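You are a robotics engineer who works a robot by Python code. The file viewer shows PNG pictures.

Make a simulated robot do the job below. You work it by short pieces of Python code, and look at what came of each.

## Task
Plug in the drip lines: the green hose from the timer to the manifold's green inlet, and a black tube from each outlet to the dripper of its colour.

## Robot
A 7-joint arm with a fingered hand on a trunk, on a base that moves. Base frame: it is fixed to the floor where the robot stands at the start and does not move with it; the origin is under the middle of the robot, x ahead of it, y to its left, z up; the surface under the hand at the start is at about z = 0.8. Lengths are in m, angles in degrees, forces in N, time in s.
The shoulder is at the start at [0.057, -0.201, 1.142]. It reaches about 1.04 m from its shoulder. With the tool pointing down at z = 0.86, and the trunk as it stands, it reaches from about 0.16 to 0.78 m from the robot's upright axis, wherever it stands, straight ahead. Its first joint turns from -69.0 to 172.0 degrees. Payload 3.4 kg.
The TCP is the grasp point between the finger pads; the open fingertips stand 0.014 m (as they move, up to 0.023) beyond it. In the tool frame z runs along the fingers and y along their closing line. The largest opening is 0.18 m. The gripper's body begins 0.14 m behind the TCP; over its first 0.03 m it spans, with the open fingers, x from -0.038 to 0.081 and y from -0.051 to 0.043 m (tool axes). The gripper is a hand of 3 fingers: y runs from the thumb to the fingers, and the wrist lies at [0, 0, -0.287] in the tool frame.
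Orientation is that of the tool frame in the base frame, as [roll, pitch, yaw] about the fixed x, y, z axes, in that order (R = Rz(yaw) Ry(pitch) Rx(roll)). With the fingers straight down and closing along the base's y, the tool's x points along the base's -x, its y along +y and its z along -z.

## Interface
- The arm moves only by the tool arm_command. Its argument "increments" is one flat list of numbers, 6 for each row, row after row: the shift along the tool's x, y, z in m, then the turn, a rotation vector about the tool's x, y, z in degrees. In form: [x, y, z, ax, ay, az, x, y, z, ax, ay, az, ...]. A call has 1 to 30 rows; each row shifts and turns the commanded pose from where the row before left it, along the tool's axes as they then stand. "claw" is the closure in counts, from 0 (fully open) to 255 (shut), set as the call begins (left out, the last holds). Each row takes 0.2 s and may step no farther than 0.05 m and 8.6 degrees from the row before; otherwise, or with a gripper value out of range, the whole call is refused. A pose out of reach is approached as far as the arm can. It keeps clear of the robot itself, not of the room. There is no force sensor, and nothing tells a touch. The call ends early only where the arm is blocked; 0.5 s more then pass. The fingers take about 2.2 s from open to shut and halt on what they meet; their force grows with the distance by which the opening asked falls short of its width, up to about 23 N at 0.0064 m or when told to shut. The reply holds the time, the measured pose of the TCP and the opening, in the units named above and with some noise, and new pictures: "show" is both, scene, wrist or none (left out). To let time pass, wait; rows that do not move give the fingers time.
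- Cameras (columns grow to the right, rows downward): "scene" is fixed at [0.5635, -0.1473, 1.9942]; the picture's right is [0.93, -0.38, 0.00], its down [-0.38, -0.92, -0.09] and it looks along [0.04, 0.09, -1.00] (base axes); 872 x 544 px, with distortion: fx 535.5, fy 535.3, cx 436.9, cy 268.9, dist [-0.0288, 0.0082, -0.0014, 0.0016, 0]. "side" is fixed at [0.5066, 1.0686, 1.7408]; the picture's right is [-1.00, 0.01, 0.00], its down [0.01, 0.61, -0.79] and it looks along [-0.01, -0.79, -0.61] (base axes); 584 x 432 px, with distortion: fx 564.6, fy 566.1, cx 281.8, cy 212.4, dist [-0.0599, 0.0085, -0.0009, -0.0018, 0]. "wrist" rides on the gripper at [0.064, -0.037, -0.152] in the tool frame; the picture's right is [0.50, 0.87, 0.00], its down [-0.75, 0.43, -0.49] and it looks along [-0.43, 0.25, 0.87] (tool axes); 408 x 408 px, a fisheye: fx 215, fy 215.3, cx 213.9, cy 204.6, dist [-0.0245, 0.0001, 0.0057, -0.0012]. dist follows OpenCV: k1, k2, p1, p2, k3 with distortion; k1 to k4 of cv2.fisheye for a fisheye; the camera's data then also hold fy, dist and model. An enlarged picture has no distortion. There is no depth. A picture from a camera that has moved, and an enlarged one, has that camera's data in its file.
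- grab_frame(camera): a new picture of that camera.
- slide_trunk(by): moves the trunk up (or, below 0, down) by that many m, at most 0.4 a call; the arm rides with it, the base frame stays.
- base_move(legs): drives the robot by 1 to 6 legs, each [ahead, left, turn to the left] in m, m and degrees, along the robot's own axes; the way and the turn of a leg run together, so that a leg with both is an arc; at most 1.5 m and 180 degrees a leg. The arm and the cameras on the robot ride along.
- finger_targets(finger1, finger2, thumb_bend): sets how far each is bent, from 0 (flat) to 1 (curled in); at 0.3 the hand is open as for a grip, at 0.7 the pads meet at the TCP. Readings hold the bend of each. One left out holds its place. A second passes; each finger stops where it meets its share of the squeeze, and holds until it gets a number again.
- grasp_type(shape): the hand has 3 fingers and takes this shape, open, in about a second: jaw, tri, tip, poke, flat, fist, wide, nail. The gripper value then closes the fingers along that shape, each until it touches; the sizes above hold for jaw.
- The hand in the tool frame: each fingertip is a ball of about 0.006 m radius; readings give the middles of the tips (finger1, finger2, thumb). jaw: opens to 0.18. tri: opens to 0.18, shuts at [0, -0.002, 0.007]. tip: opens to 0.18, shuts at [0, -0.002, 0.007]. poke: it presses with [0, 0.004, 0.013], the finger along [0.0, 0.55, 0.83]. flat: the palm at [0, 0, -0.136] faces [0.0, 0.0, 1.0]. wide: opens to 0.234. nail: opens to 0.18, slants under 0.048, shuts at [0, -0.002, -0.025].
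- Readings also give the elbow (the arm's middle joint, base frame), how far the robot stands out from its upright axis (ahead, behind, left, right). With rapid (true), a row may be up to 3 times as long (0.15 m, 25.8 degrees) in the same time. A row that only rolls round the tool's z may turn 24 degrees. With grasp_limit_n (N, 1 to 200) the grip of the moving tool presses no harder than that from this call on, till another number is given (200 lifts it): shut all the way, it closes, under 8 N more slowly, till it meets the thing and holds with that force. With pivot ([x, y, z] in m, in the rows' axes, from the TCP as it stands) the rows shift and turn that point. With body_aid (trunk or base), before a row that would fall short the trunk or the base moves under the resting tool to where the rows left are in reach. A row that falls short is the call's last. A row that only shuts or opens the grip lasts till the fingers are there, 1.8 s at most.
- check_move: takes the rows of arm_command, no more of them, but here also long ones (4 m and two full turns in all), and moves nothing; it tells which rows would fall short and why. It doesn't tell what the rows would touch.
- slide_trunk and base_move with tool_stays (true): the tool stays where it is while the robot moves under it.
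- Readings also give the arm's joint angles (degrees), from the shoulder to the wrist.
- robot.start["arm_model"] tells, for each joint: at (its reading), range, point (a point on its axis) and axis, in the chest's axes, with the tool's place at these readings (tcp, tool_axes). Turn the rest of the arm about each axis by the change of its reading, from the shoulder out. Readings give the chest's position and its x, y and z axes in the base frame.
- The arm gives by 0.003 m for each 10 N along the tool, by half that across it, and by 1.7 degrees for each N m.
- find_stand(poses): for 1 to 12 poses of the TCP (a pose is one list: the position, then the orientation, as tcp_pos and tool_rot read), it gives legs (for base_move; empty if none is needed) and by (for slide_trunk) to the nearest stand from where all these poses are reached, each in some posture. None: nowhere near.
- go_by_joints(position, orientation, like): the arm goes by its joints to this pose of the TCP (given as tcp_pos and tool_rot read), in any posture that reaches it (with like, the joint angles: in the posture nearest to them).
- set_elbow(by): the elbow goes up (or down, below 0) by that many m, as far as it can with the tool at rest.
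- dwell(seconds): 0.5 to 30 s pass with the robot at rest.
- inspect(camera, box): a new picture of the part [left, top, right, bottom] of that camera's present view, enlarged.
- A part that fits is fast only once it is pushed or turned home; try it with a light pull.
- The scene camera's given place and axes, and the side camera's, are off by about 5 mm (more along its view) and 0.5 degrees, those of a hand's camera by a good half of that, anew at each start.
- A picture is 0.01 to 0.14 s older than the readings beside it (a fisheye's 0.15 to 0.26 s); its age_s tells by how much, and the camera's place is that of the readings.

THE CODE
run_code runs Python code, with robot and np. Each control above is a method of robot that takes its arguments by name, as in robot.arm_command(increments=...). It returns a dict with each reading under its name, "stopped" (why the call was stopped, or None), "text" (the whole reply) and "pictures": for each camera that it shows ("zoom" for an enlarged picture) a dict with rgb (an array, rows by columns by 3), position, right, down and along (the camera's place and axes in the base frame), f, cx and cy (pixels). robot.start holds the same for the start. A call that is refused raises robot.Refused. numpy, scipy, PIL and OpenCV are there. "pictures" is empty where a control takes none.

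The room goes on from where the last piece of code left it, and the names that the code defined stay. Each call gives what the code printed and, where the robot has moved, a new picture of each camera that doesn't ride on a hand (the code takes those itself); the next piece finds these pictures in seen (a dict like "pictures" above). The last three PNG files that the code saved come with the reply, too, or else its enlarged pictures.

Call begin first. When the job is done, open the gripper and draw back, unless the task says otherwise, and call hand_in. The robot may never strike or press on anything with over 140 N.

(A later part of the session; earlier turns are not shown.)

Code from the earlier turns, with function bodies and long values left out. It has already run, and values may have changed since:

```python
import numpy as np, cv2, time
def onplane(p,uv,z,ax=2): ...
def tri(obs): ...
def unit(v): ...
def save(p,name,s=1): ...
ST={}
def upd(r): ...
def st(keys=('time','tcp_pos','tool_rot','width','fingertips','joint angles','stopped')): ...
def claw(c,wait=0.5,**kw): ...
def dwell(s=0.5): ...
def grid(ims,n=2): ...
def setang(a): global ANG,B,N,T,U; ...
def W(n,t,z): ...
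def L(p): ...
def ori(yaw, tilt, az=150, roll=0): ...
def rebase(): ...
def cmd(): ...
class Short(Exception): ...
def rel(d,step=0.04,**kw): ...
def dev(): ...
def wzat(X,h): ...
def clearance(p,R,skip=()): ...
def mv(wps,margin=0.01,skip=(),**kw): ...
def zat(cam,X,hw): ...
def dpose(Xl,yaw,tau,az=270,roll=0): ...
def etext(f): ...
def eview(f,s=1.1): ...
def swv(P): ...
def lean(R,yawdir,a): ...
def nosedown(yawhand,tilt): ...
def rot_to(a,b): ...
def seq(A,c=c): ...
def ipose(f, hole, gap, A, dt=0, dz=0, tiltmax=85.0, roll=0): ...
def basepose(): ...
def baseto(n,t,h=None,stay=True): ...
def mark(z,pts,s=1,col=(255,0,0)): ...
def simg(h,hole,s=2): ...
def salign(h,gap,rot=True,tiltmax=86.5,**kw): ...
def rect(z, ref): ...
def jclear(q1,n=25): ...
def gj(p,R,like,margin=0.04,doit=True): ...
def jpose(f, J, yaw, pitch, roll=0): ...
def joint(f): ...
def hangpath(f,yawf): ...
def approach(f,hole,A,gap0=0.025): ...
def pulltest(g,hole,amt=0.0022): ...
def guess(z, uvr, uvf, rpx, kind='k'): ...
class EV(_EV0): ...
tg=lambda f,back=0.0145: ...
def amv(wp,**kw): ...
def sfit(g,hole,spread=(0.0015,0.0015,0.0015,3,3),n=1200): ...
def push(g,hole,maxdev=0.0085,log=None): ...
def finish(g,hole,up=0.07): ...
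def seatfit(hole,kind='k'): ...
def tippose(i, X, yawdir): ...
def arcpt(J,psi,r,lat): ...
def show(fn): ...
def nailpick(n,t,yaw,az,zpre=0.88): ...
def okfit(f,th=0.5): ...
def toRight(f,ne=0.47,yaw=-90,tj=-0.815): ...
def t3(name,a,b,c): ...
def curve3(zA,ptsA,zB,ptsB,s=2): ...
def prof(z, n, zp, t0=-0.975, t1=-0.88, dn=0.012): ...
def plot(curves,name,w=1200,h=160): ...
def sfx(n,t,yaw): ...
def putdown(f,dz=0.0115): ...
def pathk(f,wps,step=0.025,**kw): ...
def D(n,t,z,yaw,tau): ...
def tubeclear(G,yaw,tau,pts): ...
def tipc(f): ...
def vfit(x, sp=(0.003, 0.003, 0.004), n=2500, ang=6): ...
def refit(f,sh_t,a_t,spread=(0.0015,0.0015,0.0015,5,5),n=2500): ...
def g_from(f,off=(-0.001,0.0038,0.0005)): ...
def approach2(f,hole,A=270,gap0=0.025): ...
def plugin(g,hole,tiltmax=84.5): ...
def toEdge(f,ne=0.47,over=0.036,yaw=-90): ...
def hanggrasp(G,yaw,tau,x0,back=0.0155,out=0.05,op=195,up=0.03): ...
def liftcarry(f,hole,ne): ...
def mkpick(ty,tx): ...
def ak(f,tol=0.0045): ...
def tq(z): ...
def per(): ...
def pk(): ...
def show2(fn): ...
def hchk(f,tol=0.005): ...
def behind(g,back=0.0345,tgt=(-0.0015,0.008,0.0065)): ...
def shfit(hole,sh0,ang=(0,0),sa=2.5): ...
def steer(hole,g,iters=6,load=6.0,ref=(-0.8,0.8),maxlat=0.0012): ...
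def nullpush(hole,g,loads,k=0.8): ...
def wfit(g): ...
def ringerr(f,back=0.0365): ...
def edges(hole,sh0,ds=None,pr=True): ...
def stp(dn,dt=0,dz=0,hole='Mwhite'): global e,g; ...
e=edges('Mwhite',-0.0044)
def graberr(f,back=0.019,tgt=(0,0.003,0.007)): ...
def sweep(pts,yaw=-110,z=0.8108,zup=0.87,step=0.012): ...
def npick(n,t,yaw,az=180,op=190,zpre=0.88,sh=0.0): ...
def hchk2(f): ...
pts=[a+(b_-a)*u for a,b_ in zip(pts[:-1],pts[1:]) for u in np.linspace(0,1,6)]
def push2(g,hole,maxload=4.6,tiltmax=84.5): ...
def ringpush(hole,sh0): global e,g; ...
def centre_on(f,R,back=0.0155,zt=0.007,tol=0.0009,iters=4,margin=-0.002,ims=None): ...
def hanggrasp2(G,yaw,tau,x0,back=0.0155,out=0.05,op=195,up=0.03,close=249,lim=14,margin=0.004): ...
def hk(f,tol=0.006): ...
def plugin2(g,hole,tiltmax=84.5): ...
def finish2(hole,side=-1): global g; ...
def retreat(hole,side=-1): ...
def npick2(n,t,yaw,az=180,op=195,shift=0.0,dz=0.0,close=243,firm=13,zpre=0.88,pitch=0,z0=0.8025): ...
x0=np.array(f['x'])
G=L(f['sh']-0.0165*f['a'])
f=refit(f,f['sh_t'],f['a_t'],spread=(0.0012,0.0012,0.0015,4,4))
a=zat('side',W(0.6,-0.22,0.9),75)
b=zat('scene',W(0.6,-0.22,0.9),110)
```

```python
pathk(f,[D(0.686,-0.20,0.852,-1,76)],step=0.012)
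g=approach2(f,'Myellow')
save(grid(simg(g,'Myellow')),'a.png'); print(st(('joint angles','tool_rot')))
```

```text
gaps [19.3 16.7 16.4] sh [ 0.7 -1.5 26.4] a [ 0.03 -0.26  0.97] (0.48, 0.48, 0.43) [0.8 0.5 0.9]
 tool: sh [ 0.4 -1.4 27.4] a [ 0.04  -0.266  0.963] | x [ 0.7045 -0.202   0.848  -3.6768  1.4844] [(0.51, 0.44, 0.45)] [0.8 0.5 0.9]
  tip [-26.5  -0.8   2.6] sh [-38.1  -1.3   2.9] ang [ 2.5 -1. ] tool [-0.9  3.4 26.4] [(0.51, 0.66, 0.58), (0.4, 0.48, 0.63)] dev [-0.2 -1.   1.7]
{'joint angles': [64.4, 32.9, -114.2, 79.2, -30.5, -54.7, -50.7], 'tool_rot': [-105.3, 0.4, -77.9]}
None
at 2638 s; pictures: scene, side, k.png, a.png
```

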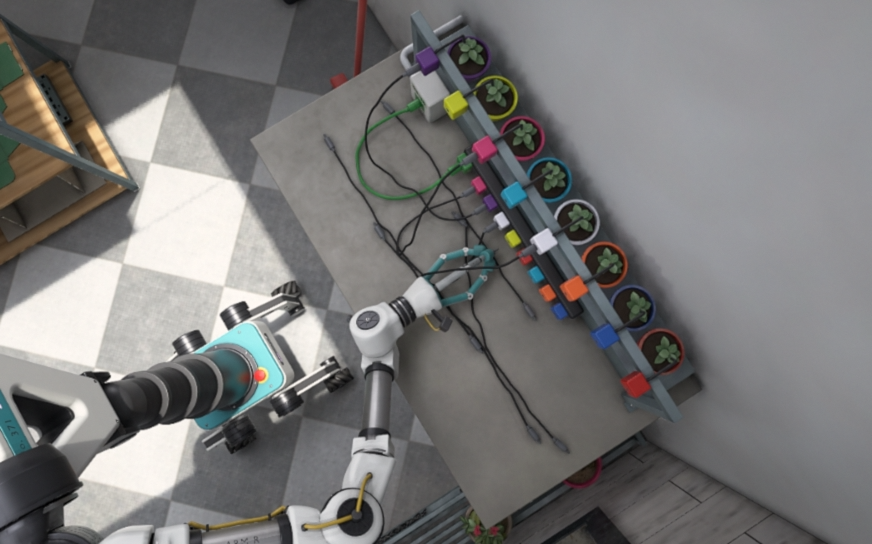

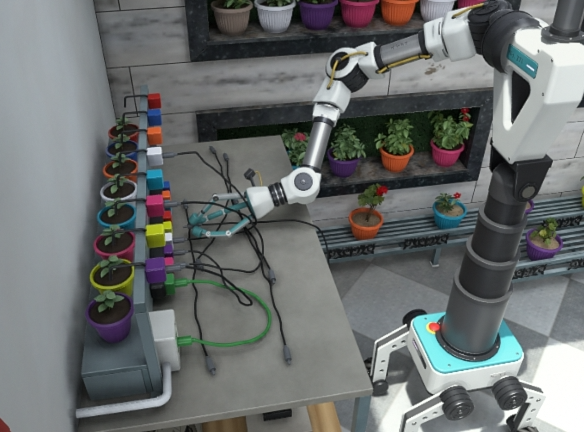

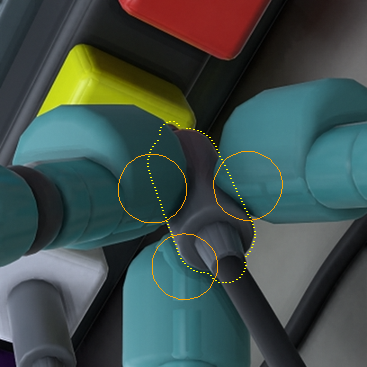

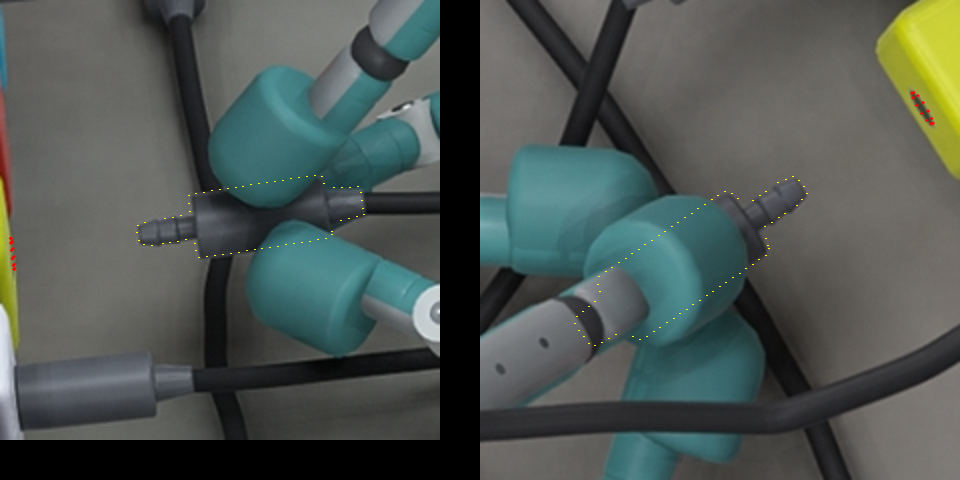

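```python
def push2(g,hole,maxload=5.6):
    for i in range(13):
        d=dev(); depth=g['tip'][0]
        if g['she'][0]>0.0002: break
        if d[0]<-maxload or (depth>0.004 and g['st'][2]<0.0175): break
        if depth>0.0012:
            ax=B.T@g['a']; gp=g['she']-0.016*ax
            dt=np.clip(-0.7*gp[1],-0.001,0.001); dz=np.clip(-0.7*gp[2],-0.001,0.001)
            dn=0.0022 if d[0]>-3.2 else 0.0014
        else:
            dt=np.clip(-0.6*g['tip'][1],-0.001,0.001); dz=np.clip(-0.6*g['tip'][2],-0.001,0.001)
            dn=0.0025 if d[0]>-2.5 else 0.0
            if d[0]<-3.5 and depth<0.001: raise Short('not entering')
        rel((dn,dt,dz),step=0.004,free=False); dwell(0.5)
        g=sfit(g,hole,spread=(0.0012,0.0007,0.0007,1.5,1.5),n=1500)
    return g
g=plugin2(g,'Myellow')
print(ST['fingertips'])
```

```text
tip [-12.    0.7  -1.4] sh [-23.6   0.8  -1.4] ang [-0.3 -0.2] tool [-0.6  3.1 26.7] [(0.51, 0.6, 0.59), (0.39, 0.49, 0.62)] dev [-0.6  0.1  0.2]
  tip [-3.  -0.2 -0.2] sh [-14.6  -0.3   0.1] ang [ 0.5 -1.3] tool [ 0.2  2.6 25.4] [(0.49, 0.62, 0.59), (0.39, 0.48, 0.65)] dev [ 0.5  0.6 -0.6]
  tip [-0.2  0.1  0.3] sh [-11.8  -0.1   0.6] ang [ 0.6 -1.4] tool [ 0.5  2.7 25.8] [(0.5, 0.58, 0.57), (0.4, 0.47, 0.65)] dev [ 0.6  1.  -0. ]
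  tip [ 1.4 -0.  -0.6] sh [-10.2  -0.2  -0.3] ang [ 0.9 -1.3] tool [-0.4  2.8 26.5] [(0.5, 0.59, 0.58), (0.38, 0.45, 0.65)] dev [-1.1 -0.1 -0.5]
  tip [ 2.3 -0.1 -0.2] sh [-9.3  0.  -0.1] ang [-0.6 -0.7] tool [ 1.5  2.1 25.4] [(0.48, 0.57, 0.57), (0.34, 0.41, 0.61)] dev [-1.4  1.7 -1.1]
  tip [ 4.2 -0.  -0.6] sh [-7.4 -0.1 -0.4] ang [ 0.3 -0.9] tool [ 0.6  3.3 25.7] [(0.47, 0.56, 0.57), (0.35, 0.41, 0.64)] dev [-1.8  0.9 -0.1]
  tip [ 5.5 -0.1 -0.7] sh [-6.1 -0.  -0.6] ang [-0.5 -0.5] tool [ 1.4  2.2 24.8] [(0.45, 0.54, 0.58), (0.32, 0.44, 0.64)] dev [-2.1  1.6 -1.6]
  tip [ 6.  -0.1 -0.5] sh [-5.6  0.1 -0.3] ang [-0.9 -1. ] tool [ 0.8  3.  24.2] [(0.42, 0.54, 0.58), (0.32, 0.44, 0.62)] dev [-3.   1.2 -1. ]
  tip [ 6.   0.3 -0.5] sh [-5.6  0.  -0.2] ang [ 1.5 -1.7] tool [-0.   4.  23.7] [(0.35, 0.55, 0.59), (0.31, 0.47, 0.67)] dev [-4.4  0.6 -0. ]
  tip [ 7.   0.6 -1.2] sh [-4.5  0.2 -0.7] ang [ 2.2 -2.4] tool [-0.5  3.7 24.4] [(0.36, 0.55, 0.59), (0.31, 0.45, 0.65)] dev [-5.6 -0.  -0.5]
  tip [ 7.4  0.9 -0.9] sh [-4.2  0.4 -0.4] ang [ 2.3 -2.3] tool [-0.7  3.4 24.4] [(0.37, 0.54, 0.59), (0.32, 0.45, 0.67)] dev [-6.6 -0.3 -0.5]
[[0.0107, 0.007, 0.0055], [-0.0095, 0.0059, 0.0057], [0.0001, -0.0062, 0.0051]]
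at 2661 s; pictures: scene, side, a.png
```

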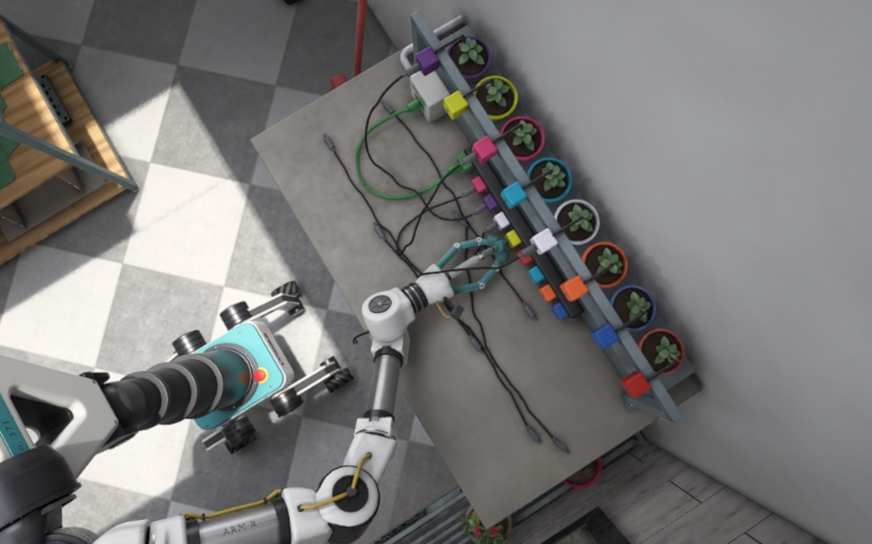

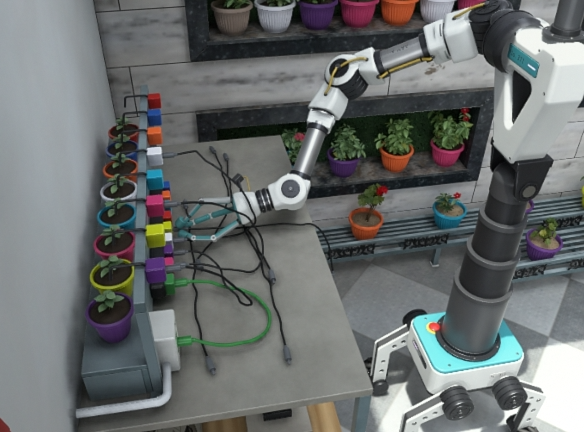

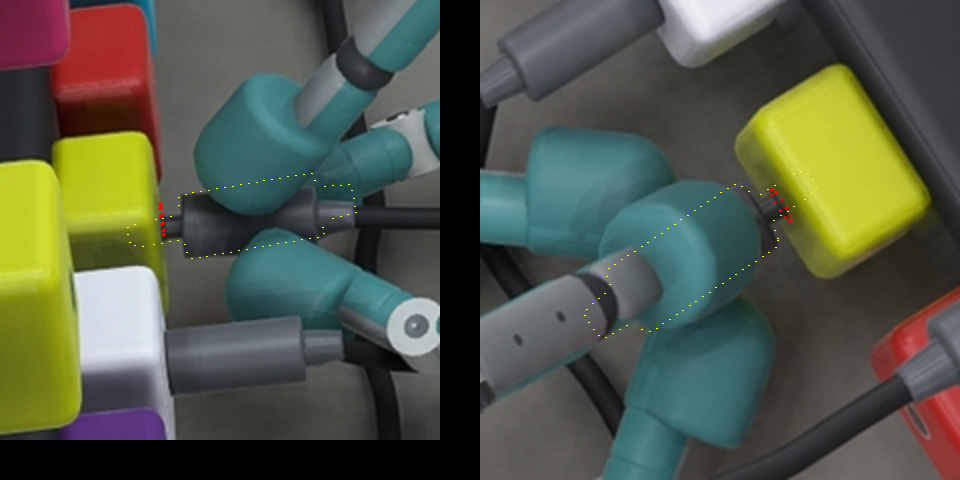

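```python
def ringpush(hole,sh0,tau=83.5,load=6.8):
    global g,e
    d=dev(); rel((min(0,d[0]/1000),0,0),step=0.005,free=False)
    claw(218,0.8,grasp_limit_n=200)
    g=shfit(hole,sh0,sa=1.5); f=wfit(g); d,c=ringerr(f)
    rel(d*np.array([0.5,1,1]),step=0.005,free=False)
    p,R=cmd(); c=p+R@np.array([0,0,0.007])+B@(d*np.array([0.5,0,0]))
    R2=ori(0,tau,270); mv([(c-R2@np.array([0,0,0.007]),R2)],step=0.005,margin=-0.003,free=False); dwell(0.5)
    for i in range(2):
        g=shfit(hole,g['she'][0],sa=1.5); f=wfit(g); d,c=ringerr(f); print('  ring err',np.round(d*1000,1))
        if np.abs(d[1:]).max()<0.0013 and abs(d[0])<0.003: break
        rel(d*np.array([0.6,0.7,0.7]),step=0.004,free=False); dwell(0.5)
    claw(247,0.8,grasp_limit_n=200)
    e=edges(hole,g['she'][0],pr=False)
    for i in range(16):
        d=dev()
        k=0.45 if d[0]<-2.5 else 0
        ld=load+(0.0 if i<9 else 1.5)
        stp(np.clip(ld+d[0],-2,2.2),np.clip((e['yaw']+0.3)*k,-1.2,1.2),np.clip((e['pitch']-0.2)*k,-1.2,1.2),hole)
        if g['she'][0]>0.0004: break
    return g
def stp(dn,dt=0,dz=0,hole='Mwhite'):
    global g,e
    rel((dn/1000,dt/1000,dz/1000),step=0.005,free=False); dwell(0.5)
    e=edges(hole,g['she'][0],pr=False)
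    g=shfit(hole,g['she'][0],(e['yaw'],e['pitch']),sa=0.7)
g=ringpush('Myellow',-0.0043)
save(grid(simg(g,'Myellow')),'a.png')
```

```text
tip [ 7.8 -0.1  0.3] sh [-3.8  0.1  0.3] ang [-0.8  0.2] tool [ 0.2  3.8 24.3] [(0.49, 0.79, 0.78), (0.29, 0.49, 0.52)] dev [0.6 0.2 0.5]
  tip [ 7.9 -0.4  0.1] sh [-3.7 -0.1  0.1] ang [-1.3  0.1] tool [ 1.4  0.9 45.6] [(0.53, 0.87, 0.9), (0.41, 0.73, 0.65)] dev [-0.3  2.2  0.1]
  ring err [ 1.4 -0.5  0.2]
  tip [ 7.7 -0.5 -0. ] sh [-3.9 -0.2 -0.1] ang [-1.7  0.4] tool [ 0.4 -0.8 45.3] [(0.51, 0.87, 0.79), (0.39, 0.82, 0.7)] dev [-2.5  1.2 -1.9]
  tip [ 7.5 -0.3 -0.2] sh [-4.1  0.  -0.2] ang [-1.7  0.2] tool [ 0.  -0.6 43.7] [(0.49, 0.89, 0.78), (0.37, 0.86, 0.7)] dev [-3.4  1.  -1.9]
  tip [ 7.7 -0.5  0.1] sh [-3.9 -0.1 -0.2] ang [-2.   1.9] tool [ 0.4 -2.7 44. ] [(0.5, 0.86, 0.77), (0.38, 0.87, 0.67)] dev [-5.9  2.1 -3.9]
  tip [ 7.8 -0.5  0.1] sh [-3.8 -0.2 -0.3] ang [-1.7  2. ] tool [ 0.5 -2.5 43.8] [(0.5, 0.84, 0.77), (0.38, 0.86, 0.67)] dev [-6.4  2.6 -4.4]
  tip [ 8.2 -0.1 -0.2] sh [-3.4 -0.2 -0.3] ang [0.2 0.2] tool [-0.8  1.8 43.5] [(0.49, 0.85, 0.75), (0.4, 0.84, 0.67)] dev [-5.6  1.8 -0.9]
  tip [11.  -0.2  0.2] sh [-0.6 -0.1  0. ] ang [-0.3  0.7] tool [-0.4  0.6 42.7] [(0.51, 0.81, 0.75), (0.38, 0.81, 0.67)] dev [-3.4  2.1 -1.9]
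  tip [12.1 -0.5  0.3] sh [ 0.5 -0.3  0.1] ang [-1.4  1.1] tool [ 0.8  1.4 43.1] [(0.53, 0.78, 0.74), (0.41, 0.78, 0.67)] dev [-4.8  3.2 -1.2]
at 2680 s; pictures: scene, side, a.png
```

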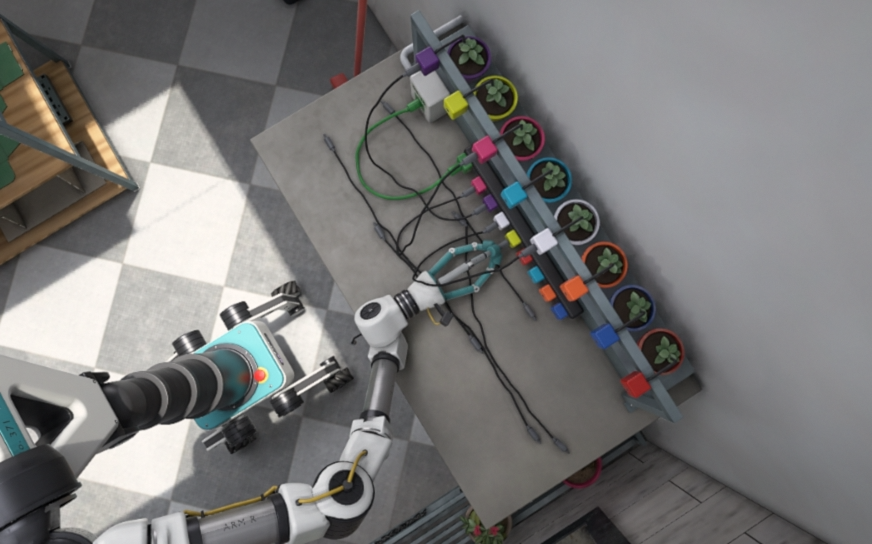

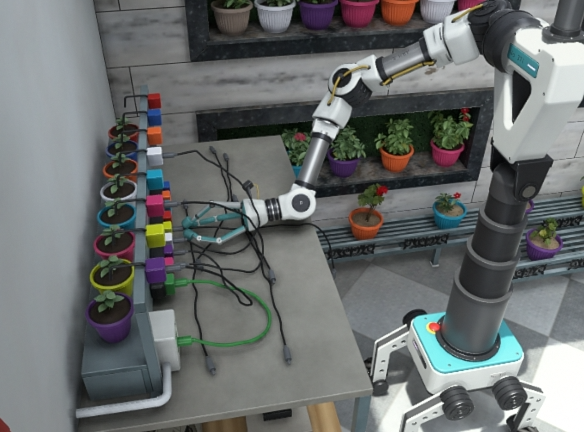

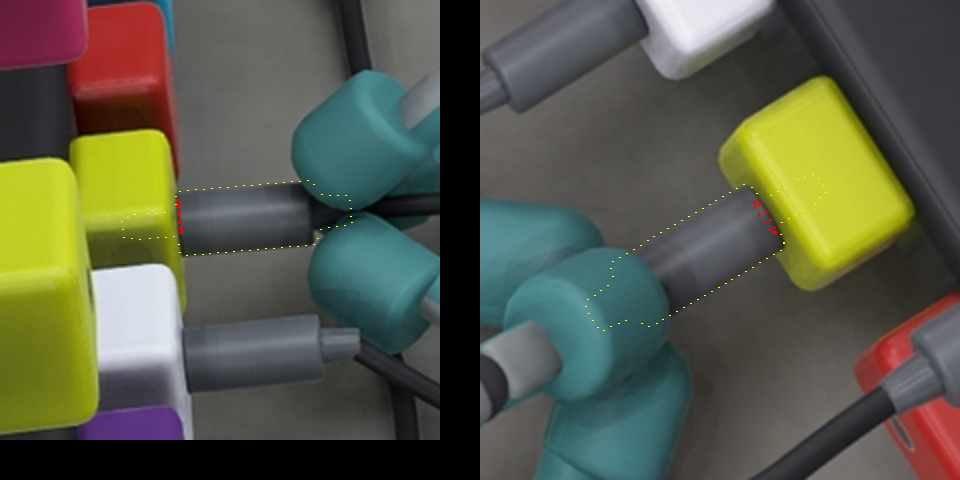

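```python
stp(1.5,0.8,-0.3,'Myellow')
finish2('Myellow')
rel((0,-0.10,0.0),step=0.02)
a=zat('side',W(0.6,-0.25,0.9),80); b=zat('scene',W(0.6,-0.25,0.9),120); save(grid([a,b]),'a.png')
```

```text
tip [11.8 -0.6  0.3] sh [ 0.2 -0.2  0.1] ang [-1.6  0.9] tool [ 1.   1.7 42.5] [(0.52, 0.78, 0.72), (0.4, 0.77, 0.67)] dev [-6.   2.6 -0.7]
  tip [12.4  0.1  0.3] sh [0.8 0.1 0.2] ang [-0.1  0.2] tool [ 2.3  2.  44.9] [(0.57, 0.78, 0.85), (0.42, 0.65, 0.64)] dev [-0.8  2.6  0.3]
  tip [12.2 -0.2  0.2] sh [ 0.6 -0.2  0.3] ang [-0.1 -0.1] tool [-2.5  3.3 27.7] [(0.49, 0.51, 0.67), (0.34, 0.47, 0.6)] dev [ 2.7 -0.8 -0. ]
seat Myellow [ 0.8 -0.2  0.2] [-0.4  0. ] [(0.56, 0.79, 1.0), (0.52, 0.84, 1.0)]
at 2701 s; pictures: scene, side, a.png
```

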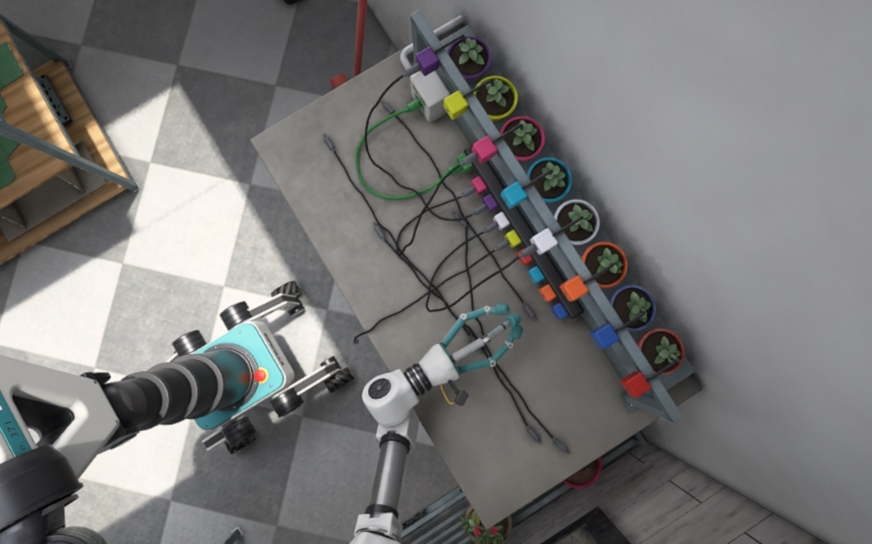

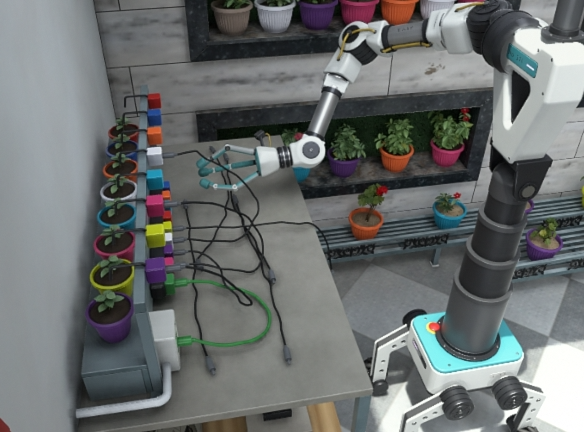

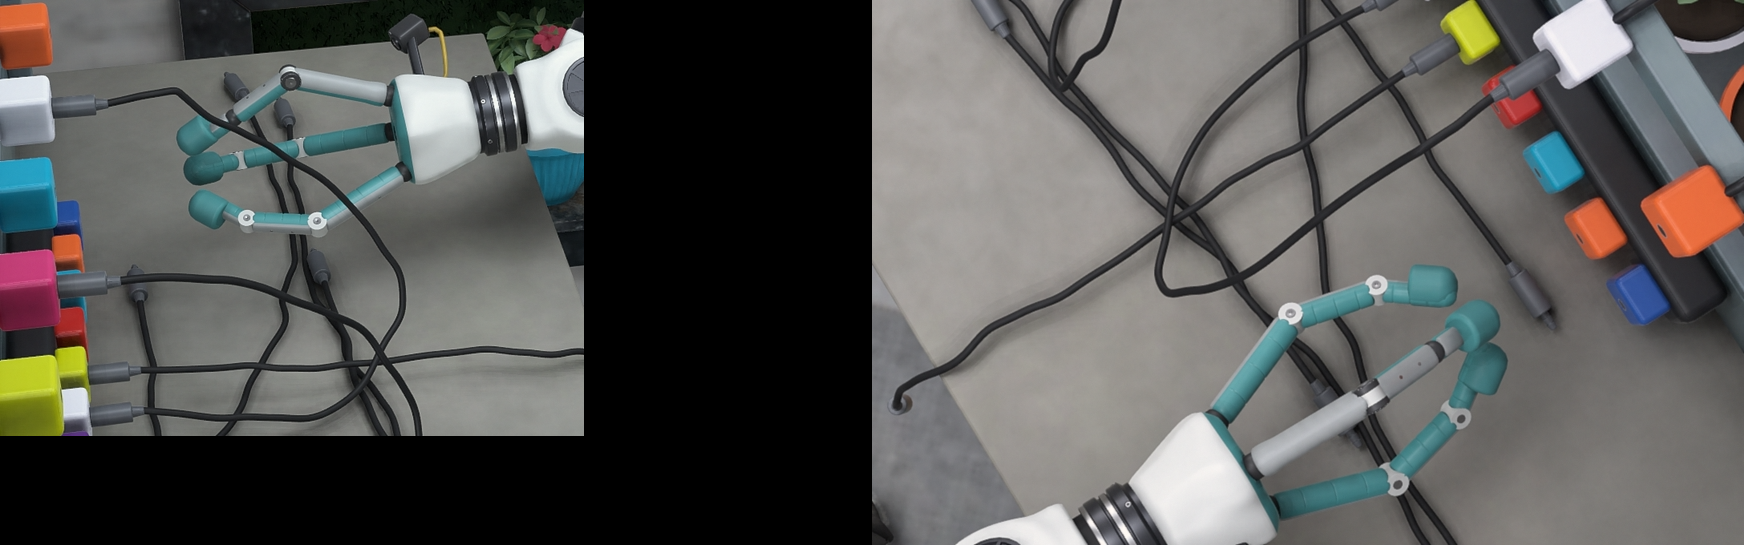

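```python
mv([D(0.60,-0.41,0.95,-20,68),D(0.52,-0.43,0.97,-60,38),D(0.42,-0.40,0.97,-110,8)],step=0.04)
baseto(-0.19,-0.02,0,stay=True)
claw(190,0.5,grasp_limit_n=200)
mv([D(0.28,-0.30,0.93,-150,0),D(0.26,-0.19,0.86,-175,-5),D(0.26,-0.18,0.78,-178,-10)],step=0.04); dwell(0.7)
X=W(0.335,-0.175,0.63)
w=wzat(X,50); b=zat('scene',X,40); save(grid([w,b]),'a.png'); print(st(('joint angles',)))
```

```text
base [-0.191 -0.02  -0.113] None tool moved [ 0.0011 -0.0003 -0.0011]
{'joint angles': [50.7, 51.4, -85.7, 127.9, 43.3, -81.7, 76.6]}
None
at 2714 s; pictures: scene, side, a.png
```

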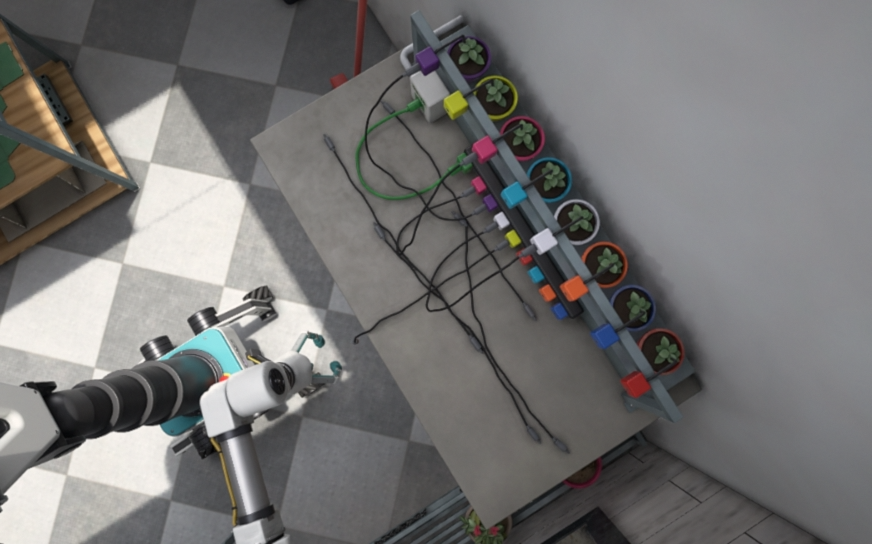

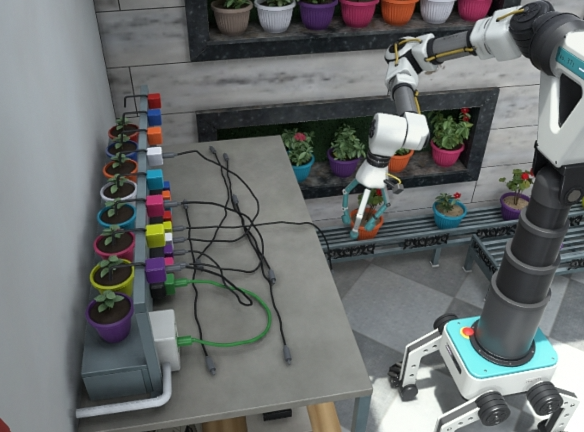

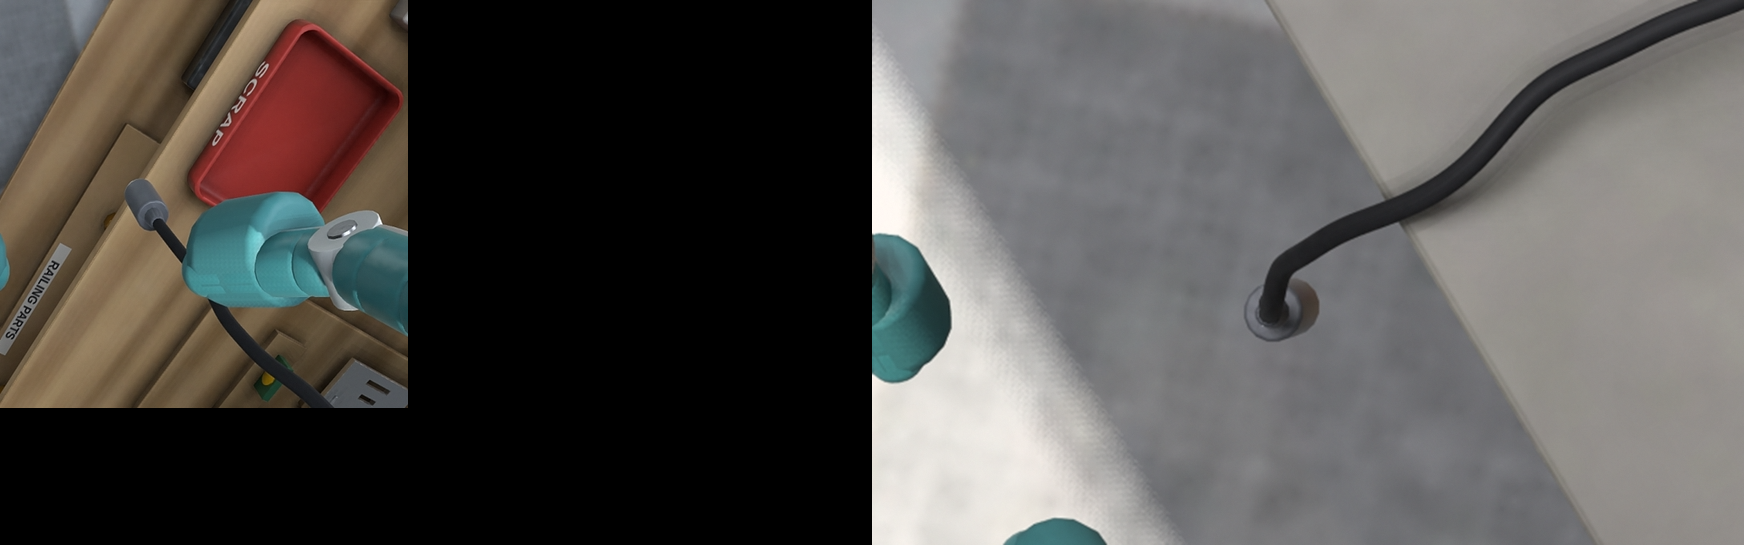

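```python
def hangplan(w,b,uvw,uvb,uvedge,yaw=-178):
    global f,G,x0,pts
    r=tri([(w,uvw),(b,uvb)]); rear=L(r[0]); print(rear,r[1])
    edge=L(onplane(b,uvedge,0.799)); print('edge',edge)
    f=vfit(np.r_[rear+np.array([0,0,-0.028]),0,-87],sp=(0.003,0.003,0.005)); etext(f)
    G=L(f['sh']-0.018*f['a']); x0=np.array(f['x'])
    h=edge[2]-rear[2]
    P=[rear,np.array([rear[0]+0.003,rear[1]*0.6+edge[1]*0.4,rear[2]+0.6*h]),np.array([rear[0]*0.6+edge[0]*0.4,edge[1],rear[2]+0.88*h]),edge]
    pts=[a+(b_-a)*u for a,b_ in zip(P[:-1],P[1:]) for u in np.linspace(0,1,6)]
    for tau in (0,-4,-8,-12,-16): print(tau,round(tubeclear(G,yaw,tau,pts),4),clearance(*dpose(G,yaw,tau))[:2])
    save(eview(f,1.0),'a.png')
hangplan(w,b,(153,214),(401,314),(524,208))
```

```text
[ 0.3192 -0.1806  0.6268] [0.001 0.001]
edge [ 0.3777 -0.1837  0.799 ]
 tool: sh [ -3.4  28.  199. ] a [ 0.017 -0.211  0.977] | x [  0.3211  -0.1809   0.5954 154.6323 -87.7944] [(0.72, 0.9, 1.0)] [-0.2 -0.2  1.9]
0 -0.003 (0.0053, 'table')
-4 -0.003 (0.0169, 'table')
-8 -0.003 (0.0285, 'table')
-12 -0.0028 (0.04, 'table')
-16 0.0051 (0.0513, 'table')
at 2714 s; pictures: a.png
```

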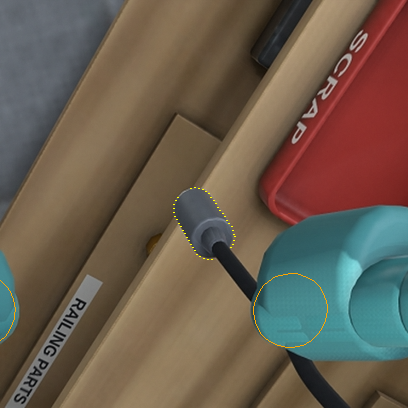

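```python
f=hanggrasp2(G,-178,-13,x0,back=0.0165)
print(st(('joint angles',)))
```

```text
tool: sh [ 0.2 39.3 64.5] a [ 0.019 -0.271  0.962] | x [  0.3237  -0.1819   0.5941 162.9792 -86.9659] [(0.62, 0.82, 0.73)] [ 1.4  0.7 -0.6]
 tool: sh [ 0.5 -4.8 40.6] a [ 0.023 -0.26   0.965] | x [  0.3227  -0.1813   0.5938 149.9583 -87.4364] [(0.69, 0.83, 1.0)] [ 1.6 -0.6 -0.2]
 tool: sh [-1.  -4.2 17.2] a [-0.002 -0.224  0.975] | x [   0.3214   -0.1812    0.5981 -129.1714  -89.7999] [(0.7, 0.74, 1.0)] [ 2.3  1.2 -0.5]
 tool: sh [ 0.3 -3.3 22.4] a [-0.006 -0.226  0.974] | x [   0.32     -0.1809    0.5991 -121.2138  -89.6544] [(0.7, 0.77, 1.0)] [3.2 0.4 0.3]
 tool: sh [ 0.4 -0.9 22.2] a [-0.007 -0.222  0.975] | x [  0.3203  -0.1799   0.5985 -87.3719 -89.7476] [(0.72, 0.78, 1.0)] [0.9 0.2 0.3]
 tool: sh [-1.3 -3.3 21.2] a [-0.009 -0.222  0.975] | x [  0.3201  -0.1801   0.5994 -79.4965 -89.5767] [(0.71, 0.77, 1.0)] [ 3.1 -0.3  0.1]
  centre [-1.2  0.4  5.1]
[[0.0095, 0.0055, 0.0067], [-0.0097, 0.0051, 0.0069], [-0.0006, -0.0121, 0.0062]] 0.0128
[[0.0094, 0.0057, 0.007], [-0.0074, 0.005, 0.0062], [0.0009, -0.0107, 0.0058]] 0.0115
 tool: sh [ 0.7 -1.8 21. ] a [ 0.047 -0.185  0.982] | x [  0.3213  -0.178    0.5999  52.8357 -86.4126] [(0.5, 0.55, 0.51)] [ 3.  -0.2  0.1]
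{'joint angles': [43.8, 40.1, -91.3, 97.9, 33.4, -61.5, 71.9]}
None
at 2730 s; pictures: scene, side, hg.png
```

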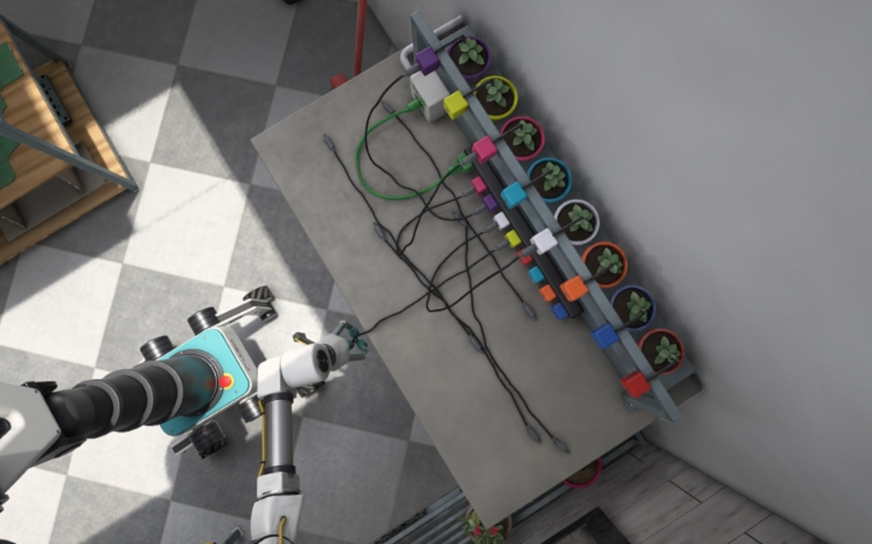

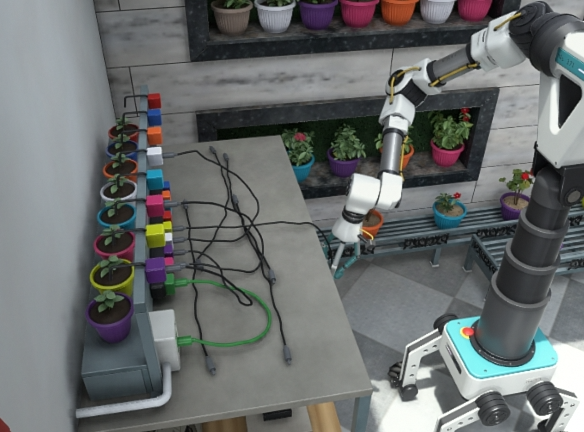

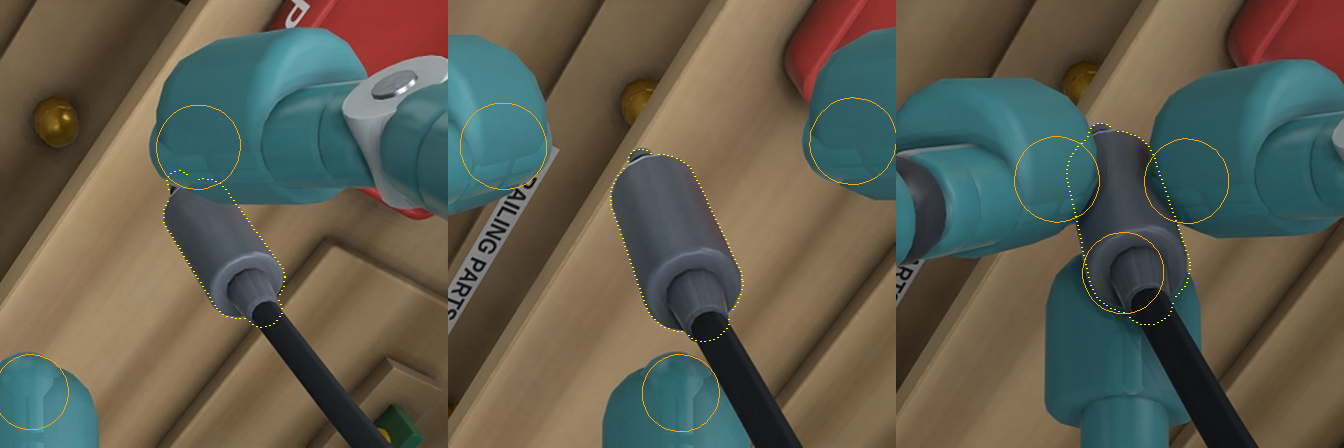

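```python
pathk(f,[D(0.312,-0.18,0.70,-178,-10),D(0.305,-0.17,0.80,-175,-2),D(0.33,-0.15,0.87,-165,10)],margin=0.004)
baseto(-0.14,0.12,0,stay=True); hk(f)
pathk(f,[D(0.385,-0.09,0.885,-125,40),D(0.435,0.01,0.885,-85,60)])
print(st(('joint angles',)))
```

```text
gaps [16.4 17.2 17.8] sh [ 0.9 -1.9 20.3] a [ 0.06 -0.18  0.98] (0.5, 0.56, 0.5) [ 1.5 -1.5 -0.3]
   gaps [18.7 18.2 18.3] sh [ 0.8 -2.3 21.1] a [ 0.04 -0.17  0.98] (0.49, 0.59, 0.54) [ 3.2 -0.6  1.1]
   gaps [17.2 18.7 16.9] sh [ 0.9 -2.1 20.9] a [ 0.05 -0.16  0.99] (0.48, 0.57, 0.47) [ 0.3 -0.   0.6]
 base [-0.138  0.119 -0.113] None tool moved [ 0.0021 -0.0034 -0.0012]
   gaps [17.2 18.7 16.9] sh [ 1.2 -1.8 19.8] a [ 0.07 -0.16  0.98] (0.49, 0.56, 0.48) [0. 0. 0.]
   gaps [18.5 18.7 18. ] sh [ 0.9 -2.5 20.9] a [ 0.04 -0.18  0.98] (0.44, 0.61, 0.56) [0.7 0.9 1.2]
   gaps [17.3 18.7 17.2] sh [ 1.1 -1.7 20.3] a [ 0.09 -0.19  0.98] (0.47, 0.59, 0.48) [-0.3  1.3  0.9]
{'joint angles': [85.5, -7.5, -127.9, 72.8, 82.1, -111.3, -12.7]}
None
at 2744 s; pictures: scene, side, k.png
```

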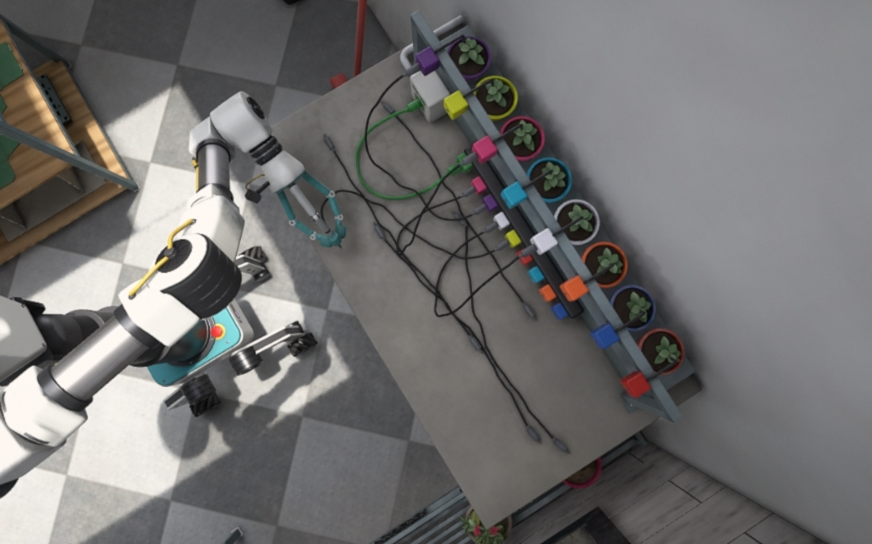

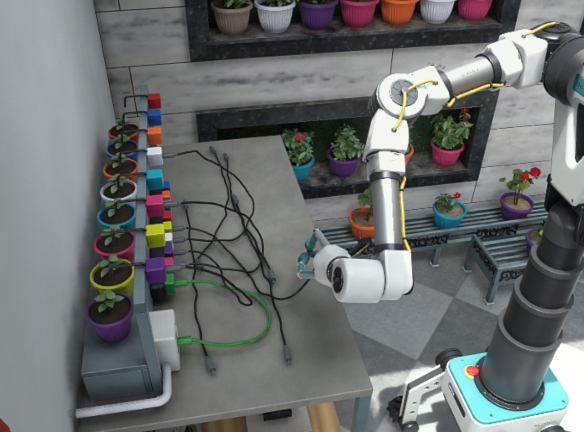

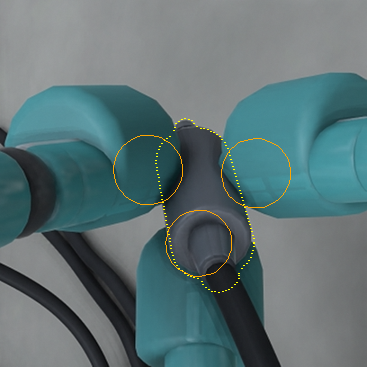

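```python
baseto(-0.11,0.22,0,stay=True); hk(f)
pathk(f,[D(0.50,0.06,0.89,-45,70),D(0.565,0.07,0.965,-18,75)])
if abs(ST['joint angles'][2])>130: upd(robot.set_elbow(by=-0.08)); rebase()
print(st(('joint angles',)))
pathk(f,[D(0.63,0.072,1.025,-6,78)],step=0.015)
a=zat('side',W(0.6,0.0,0.92),85); b=zat('scene',W(0.6,0.0,0.92),130); save(grid([a,b]),'a.png')
```

```text
base [-0.11   0.219 -0.313] None tool moved [-0.0001 -0.0028 -0.0008]
   gaps [17.3 18.7 17.2] sh [ 1.3 -1.7 20.3] a [ 0.06 -0.16  0.99] (0.49, 0.58, 0.49) [0. 0. 0.]
   gaps [17.3 18.7 17.2] sh [ 1.  -1.5 20.8] a [ 0.06 -0.16  0.99] (0.48, 0.58, 0.5) [ 1.3  0.7 -0.8]
   gaps [17.2 18.9 18.8] sh [ 1.  -1.8 20.3] a [ 0.04 -0.18  0.98] (0.43, 0.6, 0.48) [ 1.2 -0.2  0.8]
{'joint angles': [81.8, 30.0, -129.5, 111.0, -3.2, -97.4, -49.6]}
None
   gaps [17.2 18.9 18.8] sh [ 0.8 -1.9 20.1] a [ 0.04 -0.16  0.99] (0.47, 0.67, 0.43) [-0.4  1.4  0.3]
at 2756 s; pictures: scene, side, k.png, a.png
```

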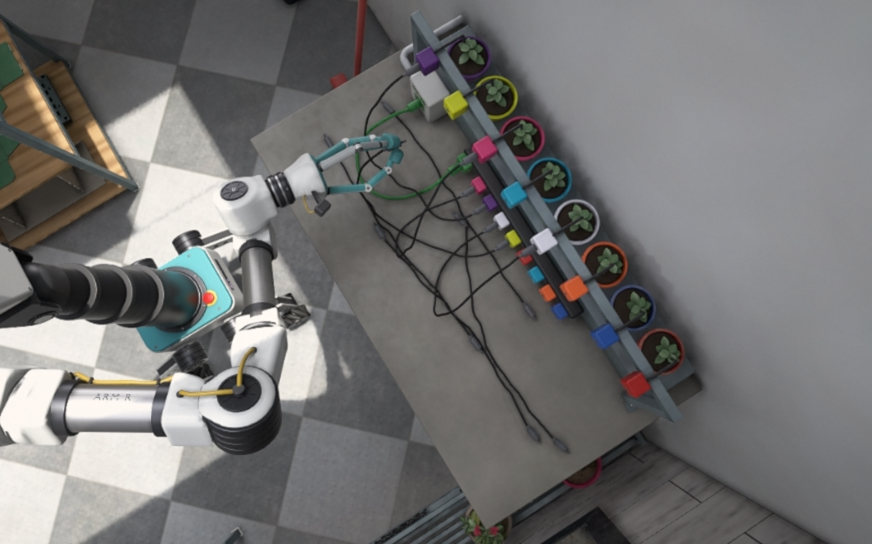

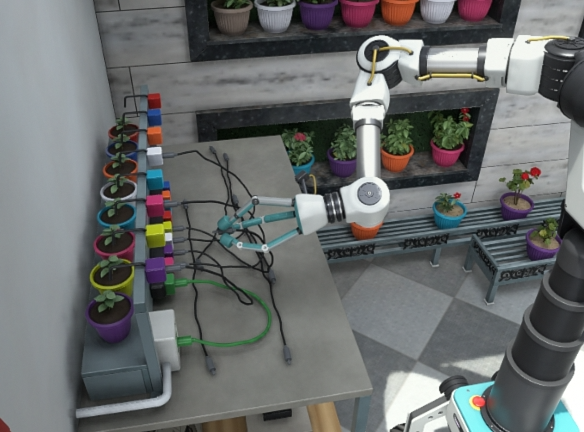

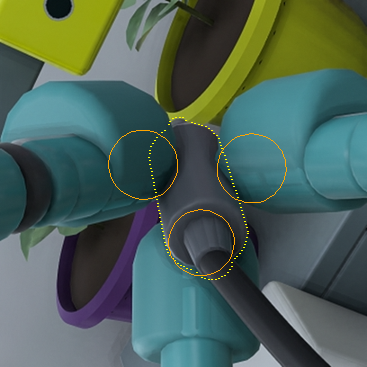

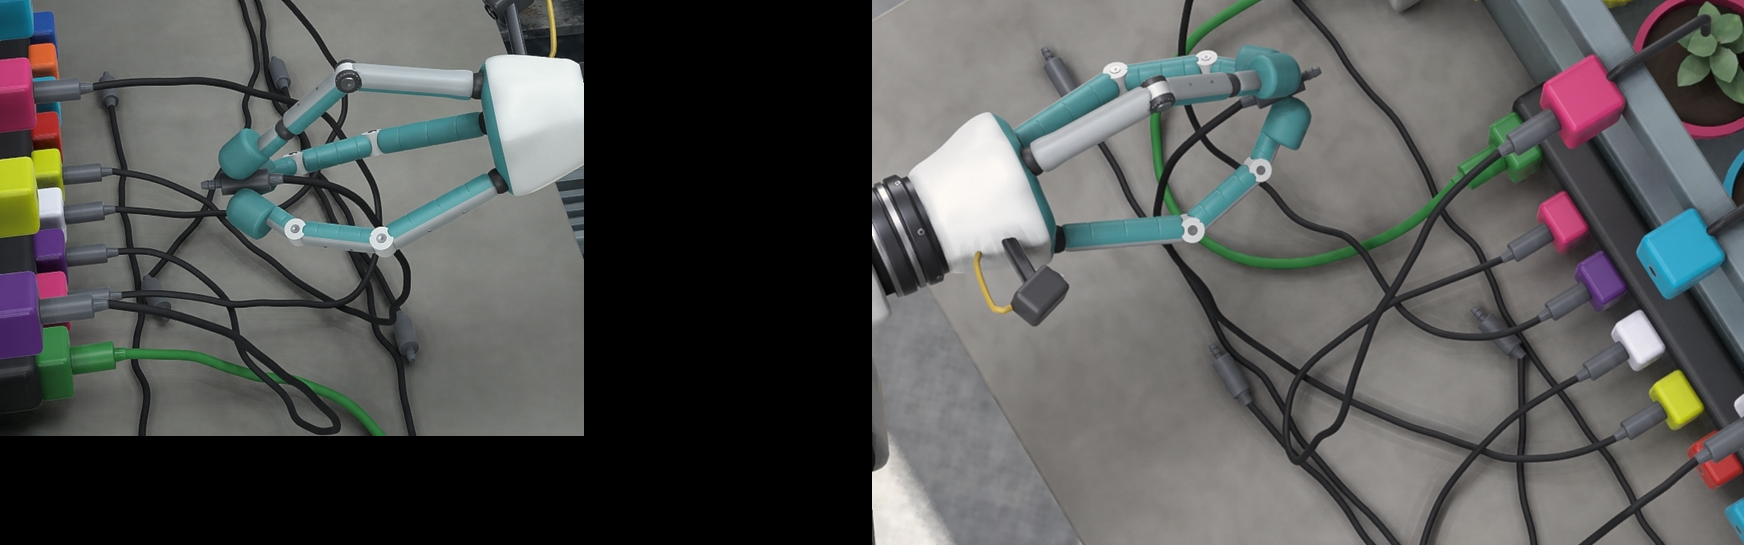

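```python
if abs(ST['joint angles'][2])>130: upd(robot.set_elbow(by=-0.08)); rebase()
pathk(f,[D(0.675,0.074,1.04,-2,80)],step=0.015)
g=approach2(f,'Dyellow')
ims=simg(g,'Dyellow'); save(grid(ims),'b.png')
g=plugin2(g,'Dyellow',tiltmax=88)
print(ST['fingertips'],ST['joint angles'])
```

```text
gaps [18.5 19.8 18.4] sh [ 0.4 -2.3 21.3] a [ 0.02 -0.14  0.99] (0.5, 0.66, 0.51) [-0.1  0.6  0.2]
 tool: sh [ 0.7 -2.  21.3] a [ 0.047 -0.123  0.991] | x [ 0.6881  0.0727  1.0386 -4.5779 -2.7082] [(0.53, 0.59, 0.53)] [-0.1  0.6  0.2]
  tip [-27.9   0.9   1.5] sh [-39.5   0.6   1.8] ang [ 1.3 -1.5] tool [-0.9  2.1 20.5] [(0.49, 0.68, 0.61), (0.38, 0.5, 0.63)] dev [-1.9  0.2  1. ]
  tip [-12.3   1.2   0.5] sh [-23.8   0.9   0.3] ang [1.3 1.1] tool [-0.   2.7 20.7] [(0.51, 0.62, 0.61), (0.36, 0.52, 0.62)] dev [-2.4  1.9  1.8]
  tip [-2.7  0.5 -0.4] sh [-14.2  -0.1  -0.7] ang [2.5 1.3] tool [ 0.4  3.6 20.3] [(0.58, 0.58, 0.61), (0.37, 0.49, 0.61)] dev [-1.6  2.6  2.2]
  tip [-0.2 -0.4 -0.2] sh [-11.7  -1.   -0.5] ang [2.6 1.9] tool [-0.8  2.9 20. ] [(0.58, 0.57, 0.62), (0.37, 0.47, 0.62)] dev [-1.3  0.7  1.4]
  tip [ 1.5  0.8 -0.1] sh [-10.    0.2  -0.7] ang [2.9 2.7] tool [-0.8  2.6 20. ] [(0.56, 0.56, 0.6), (0.38, 0.51, 0.62)] dev [-2.   1.7  0.8]
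  tip [2.9 1.  0.1] sh [-8.7  0.3 -0.4] ang [3.4 2.5] tool [ 0.1  3.2 20.2] [(0.5, 0.55, 0.6), (0.37, 0.53, 0.6)] dev [-3.1  2.3  0.7]
  tip [ 3.1  0.9 -0. ] sh [-8.5  0.3 -0.5] ang [2.9 2. ] tool [-0.4  3.3 19.3] [(0.47, 0.58, 0.6), (0.37, 0.47, 0.61)] dev [-4.1  1.4 -0.1]
  tip [5.3 1.1 0.2] sh [-6.3  0.6 -0.3] ang [2.6 2.2] tool [-0.   3.2 19.3] [(0.5, 0.55, 0.63), (0.35, 0.46, 0.6)] dev [-3.4  1.7 -0.7]
  tip [6.1 0.7 0.3] sh [-5.5  0.1 -0.1] ang [2.8 2.4] tool [-0.4  2.9 20.3] [(0.49, 0.57, 0.61), (0.31, 0.47, 0.59)] dev [-5.   0.8 -1.3]
  tip [6.8 2.6 2. ] sh [-4.7  2.   1.5] ang [2.9 2.2] tool [-0.6  3.1 18.7] [(0.46, 0.53, 0.61), (0.33, 0.51, 0.62)] dev [-4.   2.1 -0.2]
  tip [7.3 2.6 1. ] sh [-4.3  2.1  0.4] ang [2.5 2.9] tool [-1.6  2.8 19.1] [(0.47, 0.54, 0.68), (0.33, 0.52, 0.62)] dev [-5.4  1.9 -1.1]
  tip [7.8 2.9 1.7] sh [-3.7  2.2  1.1] ang [3.7 3.3] tool [-1.2  2.5 19.3] [(0.45, 0.55, 0.66), (0.33, 0.51, 0.59)] dev [-6.4  3.3 -0.9]
[[0.0085, 0.0074, 0.0058], [-0.0082, 0.0063, 0.0074], [-0.0006, -0.0085, 0.0066]] [83.3, 35.1, -122.3, 85.4, -25.2, -56.6, -48.6]
at 2785 s; pictures: scene, side, k.png, b.png, a.png
```

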